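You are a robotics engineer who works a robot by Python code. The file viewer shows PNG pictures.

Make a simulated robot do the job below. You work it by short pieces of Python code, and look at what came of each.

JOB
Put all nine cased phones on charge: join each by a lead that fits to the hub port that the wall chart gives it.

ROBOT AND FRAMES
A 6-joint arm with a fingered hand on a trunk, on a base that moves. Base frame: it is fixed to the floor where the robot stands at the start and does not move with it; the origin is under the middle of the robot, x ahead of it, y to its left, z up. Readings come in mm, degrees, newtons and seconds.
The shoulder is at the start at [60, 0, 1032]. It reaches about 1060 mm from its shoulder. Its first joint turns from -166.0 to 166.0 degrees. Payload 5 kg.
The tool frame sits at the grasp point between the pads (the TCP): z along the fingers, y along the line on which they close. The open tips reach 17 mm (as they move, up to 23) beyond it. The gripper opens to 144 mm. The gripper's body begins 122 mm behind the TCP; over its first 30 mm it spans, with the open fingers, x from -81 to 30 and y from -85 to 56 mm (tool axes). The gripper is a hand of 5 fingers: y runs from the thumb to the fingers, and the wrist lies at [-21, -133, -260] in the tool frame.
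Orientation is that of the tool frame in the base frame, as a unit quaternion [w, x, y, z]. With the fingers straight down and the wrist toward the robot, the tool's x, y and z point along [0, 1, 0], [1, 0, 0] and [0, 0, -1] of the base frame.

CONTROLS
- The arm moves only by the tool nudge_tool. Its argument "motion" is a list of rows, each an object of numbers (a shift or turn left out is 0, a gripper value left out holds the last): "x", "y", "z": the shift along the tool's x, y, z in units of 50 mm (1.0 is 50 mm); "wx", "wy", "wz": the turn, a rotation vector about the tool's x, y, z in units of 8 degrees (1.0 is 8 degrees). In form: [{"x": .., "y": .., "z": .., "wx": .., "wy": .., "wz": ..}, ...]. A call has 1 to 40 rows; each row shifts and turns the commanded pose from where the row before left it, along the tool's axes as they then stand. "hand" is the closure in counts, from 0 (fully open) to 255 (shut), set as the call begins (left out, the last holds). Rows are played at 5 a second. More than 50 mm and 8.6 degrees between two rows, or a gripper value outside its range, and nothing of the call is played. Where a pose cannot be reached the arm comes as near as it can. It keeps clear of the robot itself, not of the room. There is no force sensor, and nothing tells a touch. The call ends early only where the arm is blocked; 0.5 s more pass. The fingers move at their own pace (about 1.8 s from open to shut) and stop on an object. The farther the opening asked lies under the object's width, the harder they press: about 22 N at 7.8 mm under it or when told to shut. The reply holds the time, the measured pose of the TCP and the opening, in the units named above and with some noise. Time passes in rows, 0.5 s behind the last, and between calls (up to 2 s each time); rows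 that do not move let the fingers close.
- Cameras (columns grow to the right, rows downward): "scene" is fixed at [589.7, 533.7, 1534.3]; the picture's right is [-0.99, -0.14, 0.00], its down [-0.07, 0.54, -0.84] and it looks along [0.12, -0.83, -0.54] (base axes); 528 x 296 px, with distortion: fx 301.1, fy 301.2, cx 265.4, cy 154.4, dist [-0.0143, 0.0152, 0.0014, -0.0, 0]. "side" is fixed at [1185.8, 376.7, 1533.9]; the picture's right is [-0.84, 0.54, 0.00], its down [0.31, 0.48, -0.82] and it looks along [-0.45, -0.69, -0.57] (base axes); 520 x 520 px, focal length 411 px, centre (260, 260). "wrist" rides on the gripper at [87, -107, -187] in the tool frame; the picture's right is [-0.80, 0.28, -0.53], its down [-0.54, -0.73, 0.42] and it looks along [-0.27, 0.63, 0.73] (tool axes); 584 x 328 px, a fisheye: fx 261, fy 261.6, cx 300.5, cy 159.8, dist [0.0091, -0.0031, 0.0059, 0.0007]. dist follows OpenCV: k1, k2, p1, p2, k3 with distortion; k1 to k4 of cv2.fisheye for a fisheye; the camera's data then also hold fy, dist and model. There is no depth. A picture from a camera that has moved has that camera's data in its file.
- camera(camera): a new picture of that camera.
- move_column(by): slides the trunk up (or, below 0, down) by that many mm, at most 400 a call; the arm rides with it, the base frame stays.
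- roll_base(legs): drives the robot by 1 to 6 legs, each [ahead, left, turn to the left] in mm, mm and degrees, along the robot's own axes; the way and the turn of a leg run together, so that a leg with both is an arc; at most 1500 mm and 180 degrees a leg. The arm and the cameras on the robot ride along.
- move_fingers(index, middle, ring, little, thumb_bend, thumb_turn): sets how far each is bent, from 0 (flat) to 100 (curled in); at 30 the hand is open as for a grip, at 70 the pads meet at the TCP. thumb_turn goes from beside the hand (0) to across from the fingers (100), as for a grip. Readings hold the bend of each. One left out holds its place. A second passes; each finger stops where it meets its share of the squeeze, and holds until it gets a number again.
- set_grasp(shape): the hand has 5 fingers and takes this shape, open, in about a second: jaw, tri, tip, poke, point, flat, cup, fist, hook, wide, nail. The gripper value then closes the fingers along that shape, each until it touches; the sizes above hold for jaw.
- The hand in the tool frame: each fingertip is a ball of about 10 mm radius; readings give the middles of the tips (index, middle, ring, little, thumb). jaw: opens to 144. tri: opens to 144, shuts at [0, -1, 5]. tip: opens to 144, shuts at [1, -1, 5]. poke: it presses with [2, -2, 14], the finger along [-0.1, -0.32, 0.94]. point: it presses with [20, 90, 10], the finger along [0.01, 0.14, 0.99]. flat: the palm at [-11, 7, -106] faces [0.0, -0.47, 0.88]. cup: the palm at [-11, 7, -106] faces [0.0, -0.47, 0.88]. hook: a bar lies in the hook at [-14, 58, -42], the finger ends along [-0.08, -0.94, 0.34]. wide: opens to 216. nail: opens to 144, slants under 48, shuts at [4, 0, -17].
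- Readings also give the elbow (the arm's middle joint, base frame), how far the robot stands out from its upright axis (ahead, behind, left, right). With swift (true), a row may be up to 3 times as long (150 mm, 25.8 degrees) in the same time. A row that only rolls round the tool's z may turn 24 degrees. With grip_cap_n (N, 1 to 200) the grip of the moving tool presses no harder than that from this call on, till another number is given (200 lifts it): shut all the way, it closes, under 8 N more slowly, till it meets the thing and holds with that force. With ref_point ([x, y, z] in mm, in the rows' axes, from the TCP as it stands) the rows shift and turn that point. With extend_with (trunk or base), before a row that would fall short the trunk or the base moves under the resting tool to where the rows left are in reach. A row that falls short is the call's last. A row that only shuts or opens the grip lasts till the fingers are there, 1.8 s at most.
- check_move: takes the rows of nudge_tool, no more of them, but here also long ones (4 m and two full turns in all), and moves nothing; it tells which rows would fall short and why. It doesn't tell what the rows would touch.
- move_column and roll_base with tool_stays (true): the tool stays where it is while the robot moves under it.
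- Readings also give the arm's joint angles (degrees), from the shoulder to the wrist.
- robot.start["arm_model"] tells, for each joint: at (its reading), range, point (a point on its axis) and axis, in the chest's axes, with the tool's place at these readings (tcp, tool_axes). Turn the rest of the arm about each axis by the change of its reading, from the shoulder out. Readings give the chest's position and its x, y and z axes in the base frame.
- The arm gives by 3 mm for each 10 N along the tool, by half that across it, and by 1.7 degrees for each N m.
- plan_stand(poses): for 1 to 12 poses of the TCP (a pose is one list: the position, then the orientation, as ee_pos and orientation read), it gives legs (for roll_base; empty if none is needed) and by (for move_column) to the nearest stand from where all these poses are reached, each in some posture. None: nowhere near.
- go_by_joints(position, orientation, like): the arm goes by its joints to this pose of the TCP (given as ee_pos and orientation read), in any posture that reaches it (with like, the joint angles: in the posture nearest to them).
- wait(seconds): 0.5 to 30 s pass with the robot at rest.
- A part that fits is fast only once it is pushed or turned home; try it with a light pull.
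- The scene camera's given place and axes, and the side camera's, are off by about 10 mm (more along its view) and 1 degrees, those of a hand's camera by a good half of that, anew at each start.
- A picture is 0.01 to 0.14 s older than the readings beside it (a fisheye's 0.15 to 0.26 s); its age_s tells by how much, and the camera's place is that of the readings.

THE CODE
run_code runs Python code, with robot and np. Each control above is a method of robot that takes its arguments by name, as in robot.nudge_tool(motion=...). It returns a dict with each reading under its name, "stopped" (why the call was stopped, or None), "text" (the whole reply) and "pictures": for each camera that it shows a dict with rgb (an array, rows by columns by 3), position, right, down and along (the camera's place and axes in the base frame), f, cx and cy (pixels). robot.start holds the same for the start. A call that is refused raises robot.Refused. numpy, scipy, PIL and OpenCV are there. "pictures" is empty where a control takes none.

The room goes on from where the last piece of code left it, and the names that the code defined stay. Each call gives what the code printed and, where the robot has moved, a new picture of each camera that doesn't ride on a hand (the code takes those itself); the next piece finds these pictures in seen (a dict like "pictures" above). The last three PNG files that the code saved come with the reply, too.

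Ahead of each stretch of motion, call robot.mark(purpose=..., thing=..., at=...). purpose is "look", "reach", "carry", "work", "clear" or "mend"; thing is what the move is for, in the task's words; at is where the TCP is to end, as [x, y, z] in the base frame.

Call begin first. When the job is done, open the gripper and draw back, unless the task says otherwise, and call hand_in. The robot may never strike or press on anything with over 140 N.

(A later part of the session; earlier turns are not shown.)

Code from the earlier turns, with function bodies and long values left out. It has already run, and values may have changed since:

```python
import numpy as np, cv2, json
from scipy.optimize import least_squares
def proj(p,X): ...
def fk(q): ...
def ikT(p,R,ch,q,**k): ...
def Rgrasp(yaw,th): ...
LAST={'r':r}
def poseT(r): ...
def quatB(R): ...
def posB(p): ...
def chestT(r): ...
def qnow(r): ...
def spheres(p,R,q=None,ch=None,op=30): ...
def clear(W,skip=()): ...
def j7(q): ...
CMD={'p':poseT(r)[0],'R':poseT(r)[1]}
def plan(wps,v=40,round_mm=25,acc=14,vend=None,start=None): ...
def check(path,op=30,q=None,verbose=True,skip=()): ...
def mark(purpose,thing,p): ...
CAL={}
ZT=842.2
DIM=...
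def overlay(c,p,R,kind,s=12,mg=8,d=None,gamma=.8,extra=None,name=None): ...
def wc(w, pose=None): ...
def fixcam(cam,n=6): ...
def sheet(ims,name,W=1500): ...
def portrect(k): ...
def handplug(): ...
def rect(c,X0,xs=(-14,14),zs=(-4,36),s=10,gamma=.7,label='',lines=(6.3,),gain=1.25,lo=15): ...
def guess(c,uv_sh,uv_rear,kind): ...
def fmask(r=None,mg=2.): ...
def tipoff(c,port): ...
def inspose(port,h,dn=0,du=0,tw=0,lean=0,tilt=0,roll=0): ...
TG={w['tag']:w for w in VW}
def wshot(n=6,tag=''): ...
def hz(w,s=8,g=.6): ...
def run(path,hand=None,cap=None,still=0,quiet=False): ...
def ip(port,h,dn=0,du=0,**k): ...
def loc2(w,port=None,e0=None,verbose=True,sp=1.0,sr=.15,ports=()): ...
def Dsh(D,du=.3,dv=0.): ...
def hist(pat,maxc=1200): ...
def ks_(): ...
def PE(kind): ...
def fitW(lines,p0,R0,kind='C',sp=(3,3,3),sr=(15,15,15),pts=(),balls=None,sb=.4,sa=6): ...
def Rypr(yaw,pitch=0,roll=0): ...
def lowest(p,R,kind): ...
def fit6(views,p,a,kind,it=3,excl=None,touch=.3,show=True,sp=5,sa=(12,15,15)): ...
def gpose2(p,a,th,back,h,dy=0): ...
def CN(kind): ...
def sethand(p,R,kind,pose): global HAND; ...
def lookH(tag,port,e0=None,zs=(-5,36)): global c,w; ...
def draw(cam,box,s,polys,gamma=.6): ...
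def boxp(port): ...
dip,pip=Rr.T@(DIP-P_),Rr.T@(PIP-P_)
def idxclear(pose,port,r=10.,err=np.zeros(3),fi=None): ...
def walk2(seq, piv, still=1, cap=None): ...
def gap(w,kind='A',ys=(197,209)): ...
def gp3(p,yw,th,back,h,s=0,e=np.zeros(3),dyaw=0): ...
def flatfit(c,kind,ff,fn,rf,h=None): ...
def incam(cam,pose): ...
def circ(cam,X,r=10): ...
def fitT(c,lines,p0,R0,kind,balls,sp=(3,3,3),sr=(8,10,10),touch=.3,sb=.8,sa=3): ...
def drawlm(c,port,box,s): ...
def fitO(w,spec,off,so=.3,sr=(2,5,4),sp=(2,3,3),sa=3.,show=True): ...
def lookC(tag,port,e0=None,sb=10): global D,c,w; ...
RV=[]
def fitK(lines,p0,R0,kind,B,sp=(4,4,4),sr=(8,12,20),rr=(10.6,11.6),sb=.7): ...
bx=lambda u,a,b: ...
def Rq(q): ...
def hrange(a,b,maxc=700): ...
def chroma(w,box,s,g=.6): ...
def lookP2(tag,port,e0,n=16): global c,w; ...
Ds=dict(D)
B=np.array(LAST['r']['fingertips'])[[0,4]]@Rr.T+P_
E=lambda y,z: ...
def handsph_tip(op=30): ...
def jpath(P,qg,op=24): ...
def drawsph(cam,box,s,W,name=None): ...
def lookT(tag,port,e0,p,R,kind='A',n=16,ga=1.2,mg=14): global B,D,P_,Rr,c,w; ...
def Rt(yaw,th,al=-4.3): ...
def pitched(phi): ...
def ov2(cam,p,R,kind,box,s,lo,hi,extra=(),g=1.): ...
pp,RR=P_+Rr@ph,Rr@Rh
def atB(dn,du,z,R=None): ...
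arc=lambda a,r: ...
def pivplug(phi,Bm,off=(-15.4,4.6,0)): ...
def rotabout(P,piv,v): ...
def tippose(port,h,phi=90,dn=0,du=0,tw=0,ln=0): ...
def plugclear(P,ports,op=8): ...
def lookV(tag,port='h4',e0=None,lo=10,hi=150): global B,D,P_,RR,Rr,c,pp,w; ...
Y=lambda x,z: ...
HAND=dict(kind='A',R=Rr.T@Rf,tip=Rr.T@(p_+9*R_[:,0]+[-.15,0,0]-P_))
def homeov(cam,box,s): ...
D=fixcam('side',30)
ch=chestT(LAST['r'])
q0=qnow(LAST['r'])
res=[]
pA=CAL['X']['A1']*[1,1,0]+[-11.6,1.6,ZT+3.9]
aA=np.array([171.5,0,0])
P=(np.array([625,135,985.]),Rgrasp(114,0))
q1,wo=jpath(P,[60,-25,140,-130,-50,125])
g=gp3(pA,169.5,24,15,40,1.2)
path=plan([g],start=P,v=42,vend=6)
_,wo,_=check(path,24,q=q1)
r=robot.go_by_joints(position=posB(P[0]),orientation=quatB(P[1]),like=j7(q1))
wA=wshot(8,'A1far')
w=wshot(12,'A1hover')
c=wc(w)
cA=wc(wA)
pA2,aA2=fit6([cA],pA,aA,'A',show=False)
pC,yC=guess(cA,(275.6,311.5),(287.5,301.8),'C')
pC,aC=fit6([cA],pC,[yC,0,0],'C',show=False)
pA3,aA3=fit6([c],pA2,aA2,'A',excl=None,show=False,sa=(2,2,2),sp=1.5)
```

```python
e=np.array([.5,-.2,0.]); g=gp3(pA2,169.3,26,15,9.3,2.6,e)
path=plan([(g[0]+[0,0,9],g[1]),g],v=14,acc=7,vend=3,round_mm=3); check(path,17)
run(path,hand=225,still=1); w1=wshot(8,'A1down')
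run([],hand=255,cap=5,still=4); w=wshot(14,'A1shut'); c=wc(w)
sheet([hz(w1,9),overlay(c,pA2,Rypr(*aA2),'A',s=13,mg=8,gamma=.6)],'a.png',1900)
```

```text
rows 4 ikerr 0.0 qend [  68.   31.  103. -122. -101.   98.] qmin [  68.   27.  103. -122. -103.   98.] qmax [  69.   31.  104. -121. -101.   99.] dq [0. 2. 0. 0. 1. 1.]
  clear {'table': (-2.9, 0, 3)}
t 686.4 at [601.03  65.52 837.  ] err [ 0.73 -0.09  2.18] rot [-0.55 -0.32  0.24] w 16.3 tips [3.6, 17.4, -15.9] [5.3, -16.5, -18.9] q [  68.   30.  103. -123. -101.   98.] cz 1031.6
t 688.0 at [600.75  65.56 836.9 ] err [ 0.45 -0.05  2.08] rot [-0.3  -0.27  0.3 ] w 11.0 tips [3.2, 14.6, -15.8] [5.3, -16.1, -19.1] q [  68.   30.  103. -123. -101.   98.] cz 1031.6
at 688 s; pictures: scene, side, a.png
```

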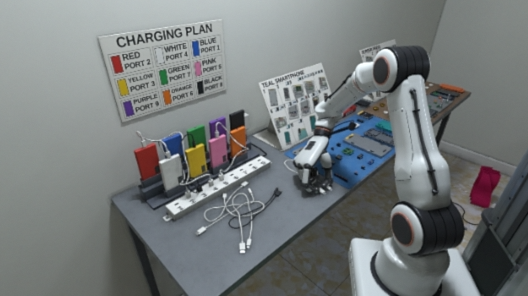

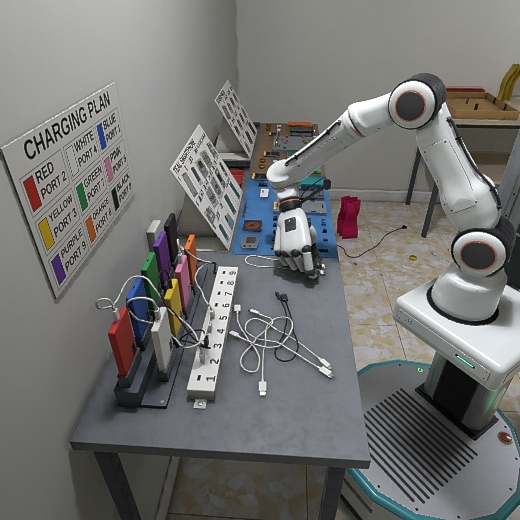

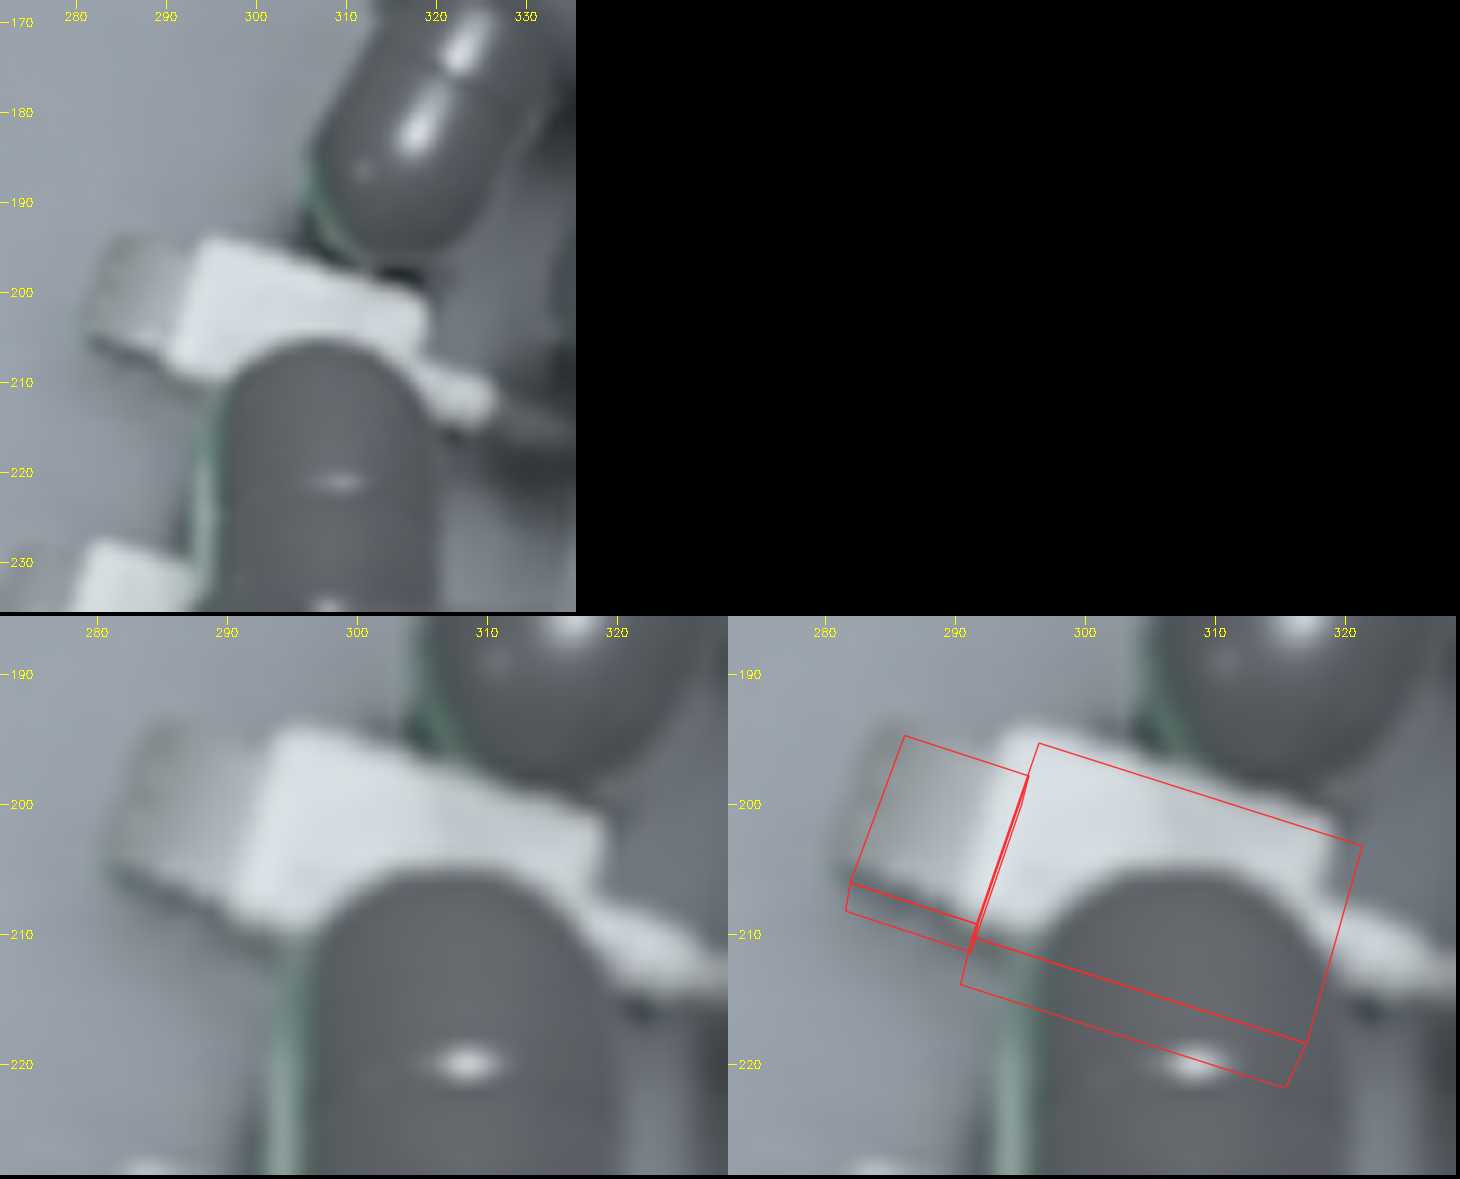

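```python
p0,R0=CMD['p'].copy(),CMD['R'].copy(); y=R0[:,1]
mark('mend','hub plug of the free white lead: clear of its other end',p0+y*28)
run([(p0+[0,0,4],R0),(p0+[0,0,7]+y*4,R0),(p0+[0,0,7]+y*14,R0),(p0+[0,0,6]+y*24,R0),(p0+[0,0,2.5]+y*28,R0),(p0+[0,0,1]+y*28,R0)],still=0)
w1=wshot(8,'A1moved')
run([(p0+[0,0,.5]+y*28,R0),(p0+[0,0,-.5]+y*28,R0)],hand=221,still=1)
w=wshot(10,'A1open'); c=wc(w)
sheet([hz(w1,9),hz(w,9)],'a.png',1900)
```

```text
t 689.7 at [606.53  93.25 837.7 ] err [1.04 0.12 1.88] rot [-0.09 -0.22  0.25] w 9.9 tips [4.9, 15.2, -16.2] [4.3, -15.6, -18.7] q [  65.   29.  105. -122.  -99.   98.] cz 1031.7
t 691.6 at [604.11  93.29 836.1 ] err [-1.38  0.16  1.78] rot [-0.19 -0.24  0.27] w 19.3 tips [5.1, 20.5, -16.3] [3.0, -21.4, -18.6] q [  65.   29.  105. -122.  -98.   98.] cz 1031.6
at 692 s; pictures: scene, side, a.png
```

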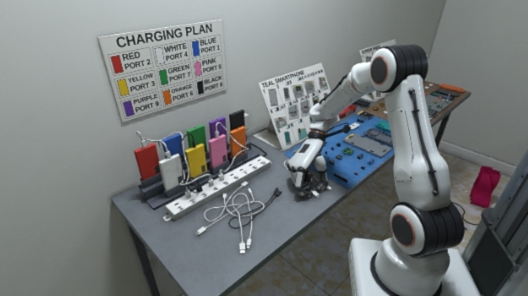

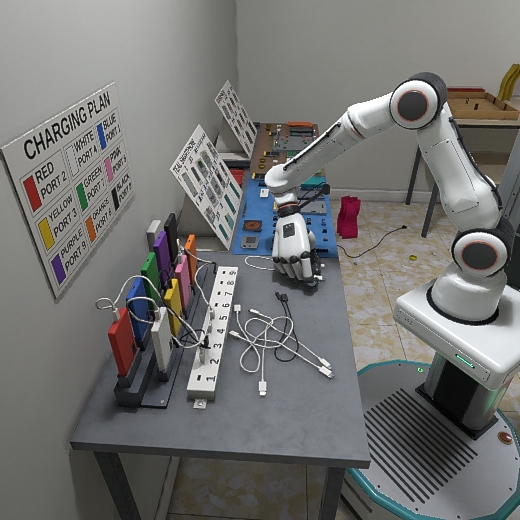

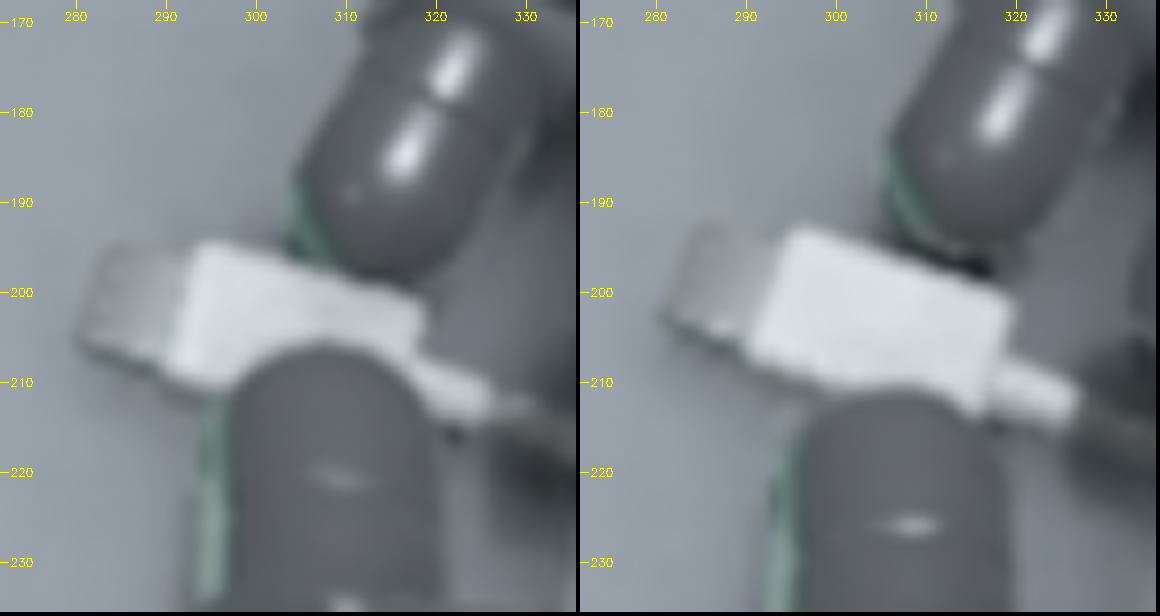

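```python
pB,aB=fit6([c],pA2+y*28+[-1.5,0,0],aA2,'A',excl=fmask(),show=False,sa=(6,2,2),sp=2.5)
print(c['pose'][0]-CMD['p'])
e=np.array([-.5,0,0.]); g=gp3(pB,aB[0]-1,23,15.3,9.0,1.0,e); print(g[0]-CMD['p'])
sheet([overlay(c,pB,Rypr(*aB),'A',s=13,mg=8,gamma=.6)],'b.png',1900)
assert np.linalg.norm(g[0]-CMD['p'])<5
run([(g[0]+[0,0,1.5],g[1]),g],still=1)
run([],hand=255,cap=5,still=4); w=wshot(14,'A1shut2'); c=wc(w); P_,Rr=c['pose']; ft=np.array(LAST['r']['fingertips']); print('ball heights',((ft[[0,4]]@Rr.T+P_)[:,2]-ZT).round(1))
pS,aS=fit6([c],pB,aB,'A',excl=fmask(),sa=(6,3,3),sp=2)
```

```text
fit6 [592.4  95.  846.8] h 4.6 ypr [167.4  -1.   -0.4] rms 9.8 low 0.3
[-0.55  0.26  2.65]
[-1.08  0.1  -0.02]
t 692.7 at [603.55  93.37 835.  ] err [-0.86  0.13  0.7 ] rot [-0.01  0.24  0.01] w 19.0 tips [5.1, 20.5, -16.3] [3.2, -20.0, -17.8] q [  67.   27.  108. -122.  -94.   95.] cz 1031.5
t 694.2 at [603.47  93.31 834.9 ] err [-0.94  0.07  0.6 ] rot [0.08 0.38 0.  ] w 11.2 tips [4.0, 15.2, -16.6] [3.4, -16.5, -18.3] q [  67.   27.  108. -122.  -95.   95.] cz 1031.5
ball heights [10.2 11.5]
fit6 [592.8  93.3 847. ] h 4.8 ypr [158.1  17.5   2.3] rms 10.3 low -0.2
at 694 s; pictures: scene, side, b.png, a.png
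```

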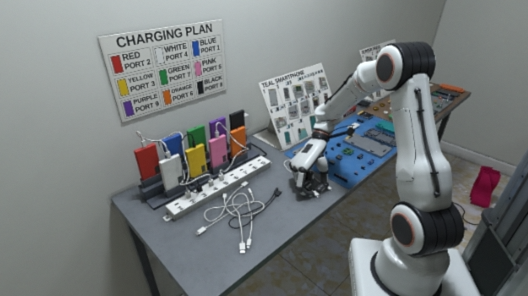

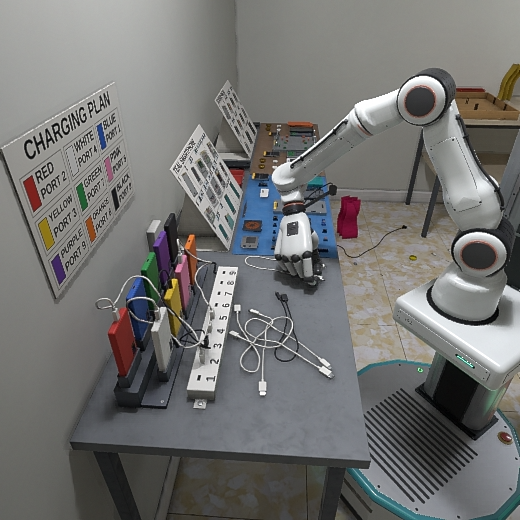

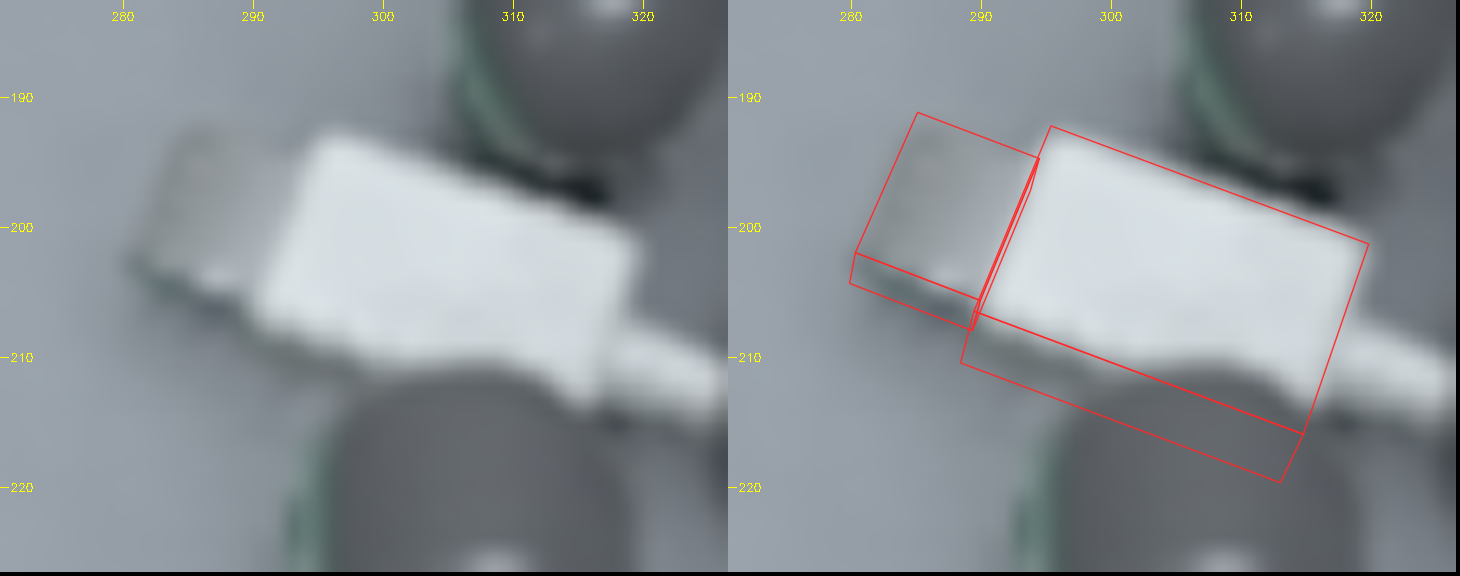

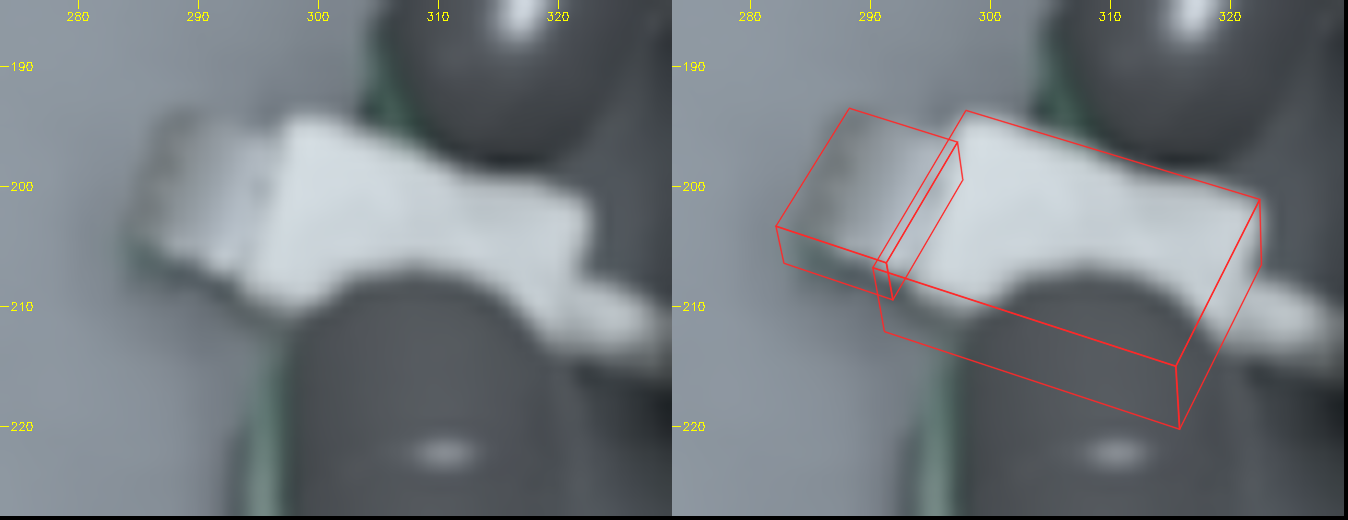

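```python
for t in TG:
    if t.startswith('A') and 'shut' in t:
        r=TG[t]['r']; cc=wc(TG[t]); f=np.array(r['fingertips']); print(t,r['gripper_width'],f[0],f[4],((f[[0,4]]@cc['pose'][1].T+cc['pose'][0])[:,2]-ZT).round(1))
def flatfit2(c,kind,lines,p0,yaw):
    def res(v):
        p=np.array([v[0],v[1],ZT+DIM[kind]['H']/2+.1]); R=Rypr(v[2]); r=[]
        for a,b,uv in lines:
            A,B_=proj(c,p+np.array([a,b],float)@R.T); t=(B_-A)/np.hypot(*(B_-A)); d=np.array(uv)-A; r.append(t[0]*d[1]-t[1]*d[0])
        return np.array(r)
    so=least_squares(res,[p0[0],p0[1],yaw]); print('flat',so.x.round(1),so.fun.round(1)); return np.array([so.x[0],so.x[1],ZT+DIM[kind]['H']/2+.1]),Rypr(so.x[2])
def FE(kind):
    d=DIM[kind]; L,W,H,l,w_,h_=d['L'],d['W']/2,d['H']/2,d['l'],d['w']/2,d['h']/2
    return dict(far=((-L,-W+.4,H-.4),(0,-W+.4,H-.4)),sh=((-.3,-W,H-.3),(-.3,W,H-.3)),rear=((-L+.4,-W,H-.4),(-L+.4,W,H-.4)),tip=((l,-w_,h_),(l,w_,h_)),near=((-L,W-.4,H-.4),(0,W-.4,H-.4)),mnear=((0,w_,h_),(l,w_,h_)),ax=((-40,0,0),(0,0,0)))
fe=FE('A')
pS,RS=flatfit2(c,'A',[(*fe['far'],(299,194.2)),(*fe['far'],(321,200.3)),(*fe['sh'],(297.2,195.5)),(*fe['sh'],(293.8,208)),(*fe['rear'],(322.5,203)),(*fe['rear'],(321.5,207)),(*fe['mnear'],(288,205.7)),(*fe['ax'],(326,211))],pB,168)
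sethand(pS,RS,'A',c['pose']); print('balls in plug',((ft[[0,4]]@Rr.T+P_-pS)@RS).round(1).tolist())
sheet([overlay(c,pS,RS,'A',s=13,mg=8,gamma=.6),hz(TG['A7shut'],9),hz(TG['h4hover'],9)],'a.png',1900)
```

```text
A2shut 12.9 [3.1 8.7 2.7] [  3.2 -10.2   2.1] [15.9 16.5]
A2shutN 9.3 [  5.   12.7 -15.6] [  2.8 -19.5 -17.2] [10.7 11.1]
A5shut 12.5 [  3.8  14.5 -16.6] [  4.1 -20.2 -19.9] [ 8.9 11.7]
A7shut 13.0 [  4.4  14.1 -16.1] [  3.  -18.9 -18.6] [ 8.3 10.5]
A8shut 13.4 [  4.1  14.1 -16.9] [  3.3 -18.7 -18.3] [ 9.9 11. ]
A1shut 11.0 [  3.2  14.6 -15.8] [  5.3 -16.1 -19.1] [11.1 15.1]
A1shut2 11.2 [  4.   15.2 -16.6] [  3.4 -16.5 -18.3] [10.2 11.5]
flat [593.4  94.  170.7] [-0.   0.1  0.4  0.5 -0.6 -0.4 -0.2  0.1]
tip [21.47 -2.3  -2.34] rot [0.2 3.3 4.2] pinch [  0.4  -0.6 -11.4]
balls in plug [[-13.9, -15.9, 6.2], [-12.8, 15.8, 7.5]]
at 694 s; pictures: a.png
```

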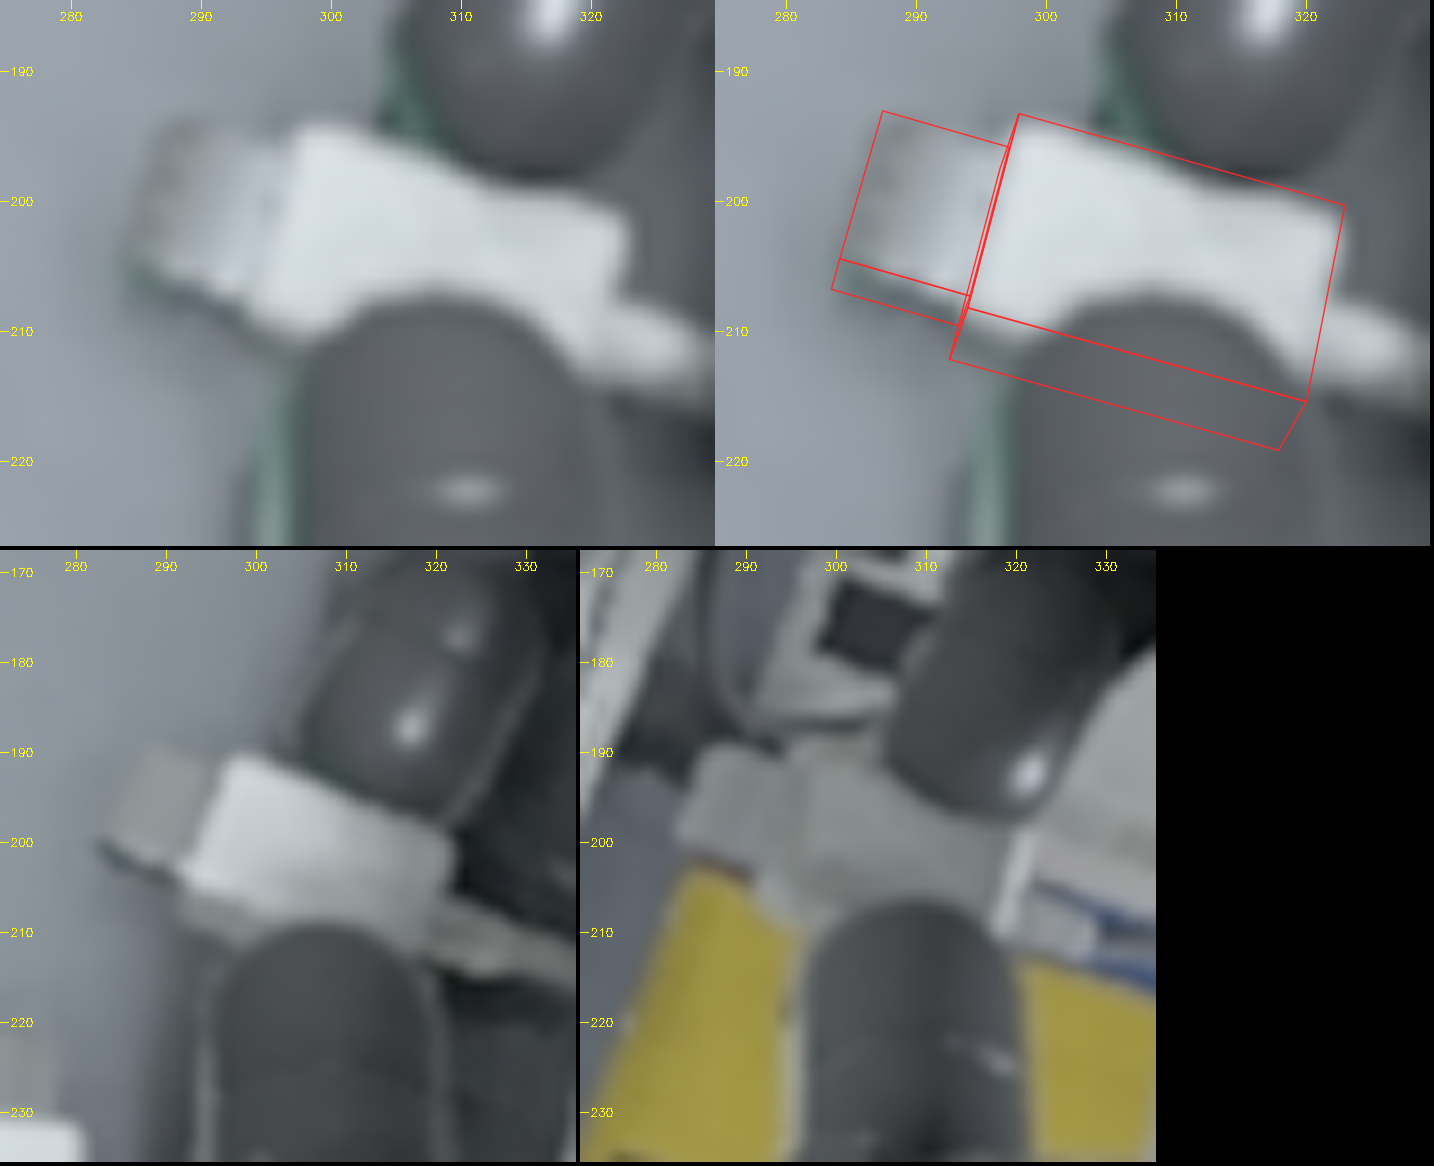

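```python
p0,R0=CMD['p'].copy(),CMD['R'].copy(); d=-RS[:,0]*1.3
run([(p0+d*.5+[0,0,-.5],R0),(p0+d+[0,0,-2.6],R0)],hand=224,still=1)
run([],hand=255,cap=5,still=3); w=wshot(14,'A1shut3'); c=wc(w); P_,Rr=c['pose']; ft=np.array(LAST['r']['fingertips']); print('ball heights',((ft[[0,4]]@Rr.T+P_)[:,2]-ZT).round(1))
sheet([overlay(c,pS,RS,'A',s=16,mg=8,gamma=.6)],'a.png',1900)
```

```text
t 695.6 at [605.71  93.01 833.7 ] err [ 0.02 -0.02  2.  ] rot [-0.01  0.34  0.17] w 17.5 tips [3.8, 18.4, -16.4] [3.9, -19.6, -19.0] q [  67.   27.  108. -122.  -94.   95.] cz 1031.7
t 696.8 at [606.39  92.77 832.9 ] err [ 0.7  -0.25  1.2 ] rot [-0.17  0.33 -0.06] w 13.4 tips [5.0, 14.7, -17.8] [4.1, -17.9, -18.8] q [  67.   27.  108. -122.  -94.   95.] cz 1031.5
ball heights [ 9.7 10.3]
at 697 s; pictures: scene, side, a.png
```

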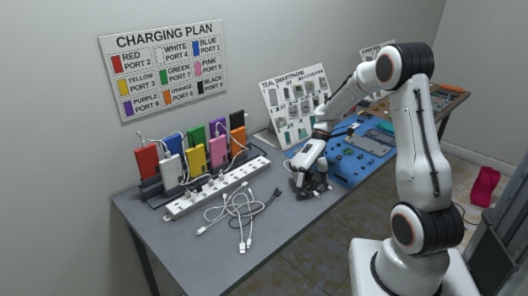

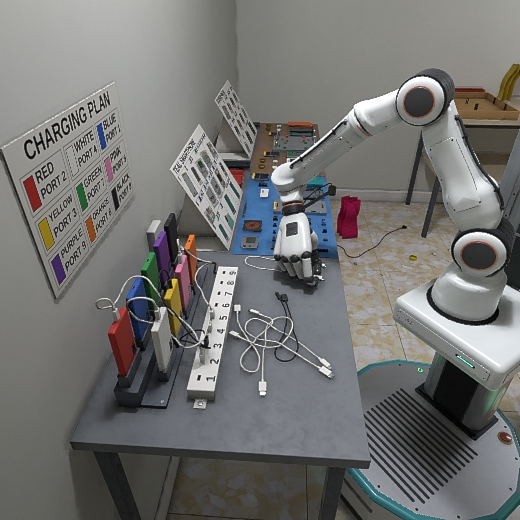

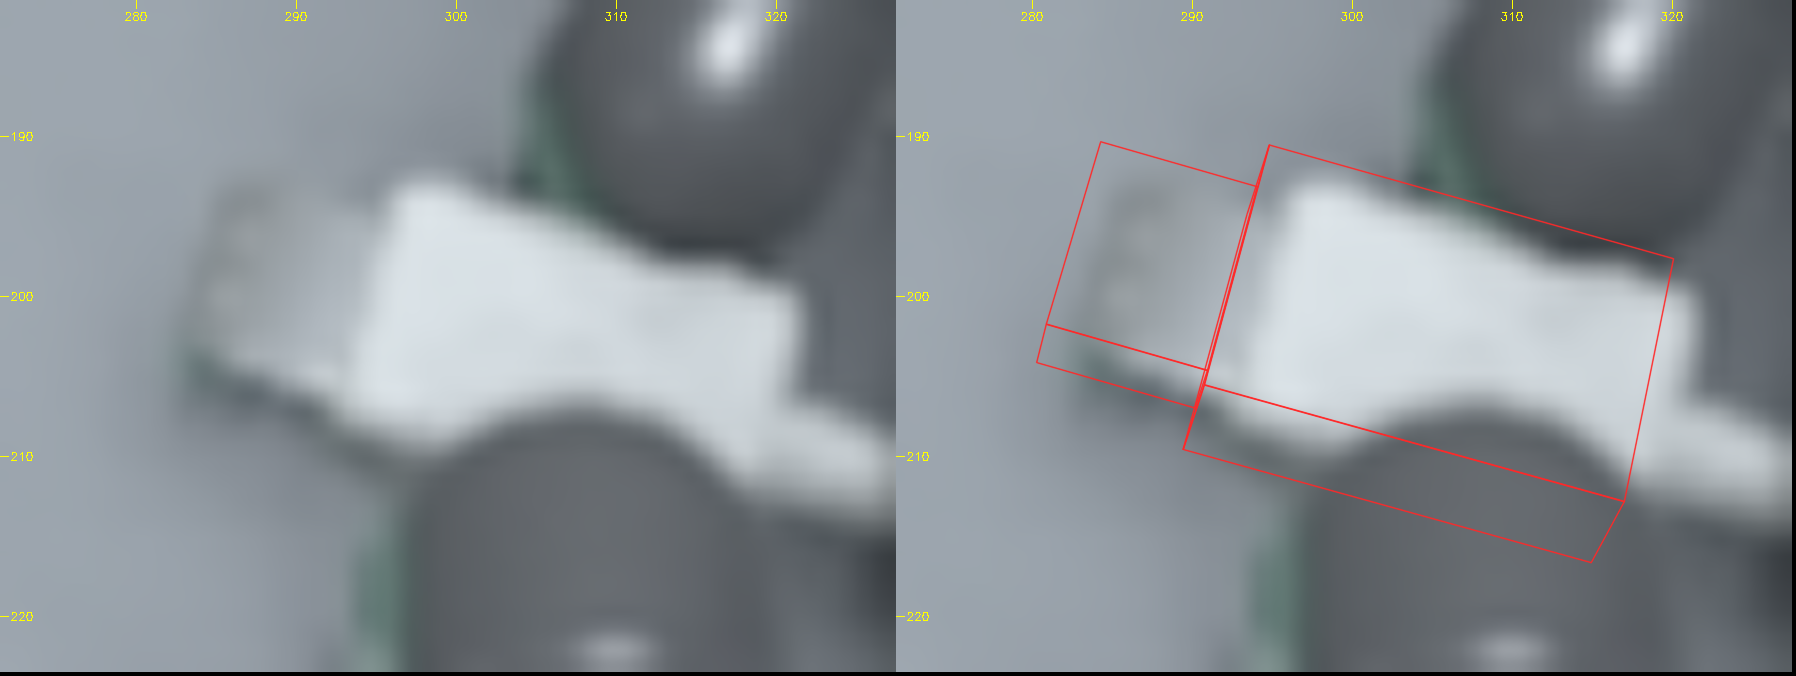

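```python
pS,RS=flatfit2(c,'A',[(*fe['far'],(298,192.7)),(*fe['far'],(320,199)),(*fe['sh'],(295.7,195)),(*fe['sh'],(292.8,206.5)),(*fe['rear'],(321.5,202)),(*fe['rear'],(320.7,205.5)),(*fe['mnear'],(287,204.8)),(*fe['ax'],(325,210))],pS,170)
sethand(pS,RS,'A',c['pose']); print('balls in plug',((ft[[0,4]]@Rr.T+P_-pS)@RS).round(1).tolist()); HT0=dict(HAND)
FT0=np.array([3.7,15,-15.8])
def idxclear(pose,port,r=10.,fi=None):
    p,R=pose; X0=CAL['X'][port]; fi=FT0 if fi is None else np.array(fi); o=fi-FT0
    pts=np.r_[np.linspace(fi,dip+o*.8,12),np.linspace(dip+o*.8,pip+o*.4,12)]@R.T+p-X0
    d1=np.linalg.norm(np.maximum(0,np.abs(pts-[0,0,11.6])-[3.9,7.8,11.6]),axis=1); d2=np.hypot(np.hypot(pts[:,0],pts[:,1]),np.maximum(0,pts[:,2]-31.3))-2.5
    return round(float(d1.min()-r),1),round(float(d2.min()-r),1)
print([ (TG[t]['r']['fingertips'][0]) for t in('h4a','h4a2') if t in TG])
for h in(1,-4,-9):
    for tw in(-5,0,5):
        P=inspose('h6',h,tw=tw); W=spheres(*P,None,None,12); print(h,tw,idxclear(P,'h5'),clear(W)['table'],W[76].round(0))
ERR=np.array([-1.,1,-2.]); g=ip('h6',6,tw=2); p0=CMD['p'].copy()
for y1,y2 in((176,186),(182,192),(186,198)):
    path=plan([(p0+[0,0,26],CMD['R']),(np.array([690,150,925.]),Rgrasp(y1,-8)),(np.array([800,230,945.]),Rgrasp(y2,-48)),ip('h6',30,dn=-12,tw=4),g],v=32,acc=7,vend=4,round_mm=22); check(path,12)
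```

```text
flat [595.2  92.8 170.7] [ 0.3  0.1  0.6  0.4 -0.6 -0.5 -0.4 -0. ]
tip [23.46 -2.72 -3.66] rot [0.  3.3 4.3] pinch [  2.4  -1.  -12.7]
balls in plug [[-14.8, -15.7, 5.7], [-13.6, 16.9, 6.3]]
[[3.4, 13.9, -15.9], [3.4, 13.9, -15.9]]
1 -5 (-2.0, -4.3) (13.4, 77) [656. 156. 876.  20.]
1 0 (-0.6, -0.6) (13.4, 77) [665. 138. 876.  20.]
1 5 (1.5, 3.0) (13.4, 77) [675. 121. 876.  20.]
-4 -5 (-6.0, -4.4) (8.4, 77) [656. 156. 871.  20.]
-4 0 (-3.6, -0.7) (8.4, 77) [665. 138. 871.  20.]
-4 5 (-0.7, 3.0) (8.4, 77) [675. 121. 871.  20.]
-9 -5 (-7.4, -4.4) (3.4, 77) [656. 156. 866.  20.]
-9 0 (-4.2, -0.7) (3.4, 77) [665. 138. 866.  20.]
-9 5 (-1.0, 3.0) (3.4, 77) [675. 121. 866.  20.]
rows 23 ikerr 0.0 qend [ 49.  22. 127. -47. -69. -24.] qmin [  49.    4.  108. -121.  -96.  -24.] qmax [ 67.  26. 128. -47. -62.  96.] dq [ 1.  4.  2. 10.  3. 10.]
  clear {'table': (0.8, 0, 0), 'hub': (12.1, 14, 22), 'front': (59.5, 11, 22), 'rack': (51.8, 11, 22), 'plate': (50.7, 11, 22)}
rows 23 ikerr 0.0 qend [ 49.  22. 127. -47. -69. -24.] qmin [  49.    7.  108. -121.  -96.  -24.] qmax [ 67.  26. 128. -47. -66.  96.] dq [ 1.  3.  2. 10.  3. 10.]
  clear {'table': (1.0, 0, 0), 'hub': (12.1, 14, 22), 'front': (59.5, 11, 22), 'rack': (51.8, 11, 22), 'plate': (50.7, 11, 22)}
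rows 24 ikerr 0.0 qend [ 49.  22. 127. -47. -69. -24.] qmin [  49.    9.  108. -121.  -96.  -24.] qmax [ 67.  26. 128. -47. -68.  96.] dq [1. 3. 2. 9. 3. 8.]
  clear {'table': (1.0, 0, 0), 'hub': (12.1, 14, 23), 'front': (59.5, 11, 23), 'rack': (51.8, 11, 23), 'plate': (50.7, 11, 23)}
at 697 s; pictures: none, as the robot has not moved
```

```python
g=ip('h6',6,tw=4,dn=-1); path=plan([(p0+[0,0,26],CMD['R']),(np.array([690,150,925.]),Rgrasp(180,-8)),(np.array([800,230,945.]),Rgrasp(190,-48)),ip('h6',30,dn=-12,tw=6),g],v=32,acc=7,vend=4,round_mm=22); _,wo,_=check(path,12); assert wo['hub'][0]>5
mark('carry','hub plug of the orange phone\'s lead to port 6',ip('h6',0)[0]); run(path,cap=8,still=2)
def lookA(tag,port,e0=None,hi=200):
    global w,c,D,P_,Rr,B,pp,RR,Ds
    w=wshot(20,tag); c=loc2(w,port,e0=ERR if e0 is None else np.array(e0,float),verbose=False); P_,Rr=c['pose']; f=np.array(LAST['r']['fingertips']); B=f[[0,4]]@Rr.T+P_; X0=CAL['X'][port]; D=fixcam('side',24); Ds=Dsh(D); k=HAND['kind']
    print(tag,'err',c['err'].round(2),'read',(poseT(LAST['r'])[0]-CMD['p']).round(1),'w',LAST['r']['gripper_width'],f[0],f[4],'balls',(B-X0).round(1).tolist()); tipoff(c,port)
    ph,Rh=handplug(); pp,RR=P_+Rr@ph,Rr@Rh; u,v=proj(D,X0)[0].astype(int); RV.append(rect(c,X0,zs=(-5,42),s=11,gain=1.5,label=tag,lines={'C':(4.2,),'A':(6.3,),'B':(2.4,)}[k]))
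    sheet([ov2(c,pp,RR,k,(274,184,332,220),16,15,hi,[portrect(port)],g=.8),ov2(Ds,pp,RR,k,(u-10,v-20,u+10,v+6),20,10,220,[portrect(port)],g=.8)]+RV[-3:],'a.png',1900)
lookA('s0','h6')
```

```text
rows 23 ikerr 0.0 qend [ 50.  23. 126. -49. -70. -23.] qmin [  50.    6.  108. -121.  -96.  -23.] qmax [ 67.  26. 127. -49. -66.  96.] dq [ 1.  3.  2.  9.  3. 10.]
  clear {'table': (0.9, 0, 0), 'hub': (12.1, 14, 22), 'front': (59.9, 11, 22), 'rack': (52.2, 11, 22), 'plate': (50.7, 14, 22)}
t 702.0 at [877.85 252.18 900.3 ] err [0.71 1.24 0.06] rot [0.2  0.14 0.06] w 9.4 tips [3.5, 15.4, -14.5] [3.7, -17.1, -18.5] q [ 50.  23. 126. -49. -70. -22.] cz 1031.5
s0 err [0.31 1.98 1.57] read [0.7 1.2 0.1] w 9.4 [  3.5  15.4 -14.5] [  3.7 -17.1 -18.5] balls [[-2.8, 17.2, 33.5], [-4.5, -15.5, 32.4]]
tip-socket [0.35 1.05 9.54] lat 0.69 along 0.87 plug rot [ 0.2 -0.1  4. ]
at 702 s; pictures: scene, side, a.png
```

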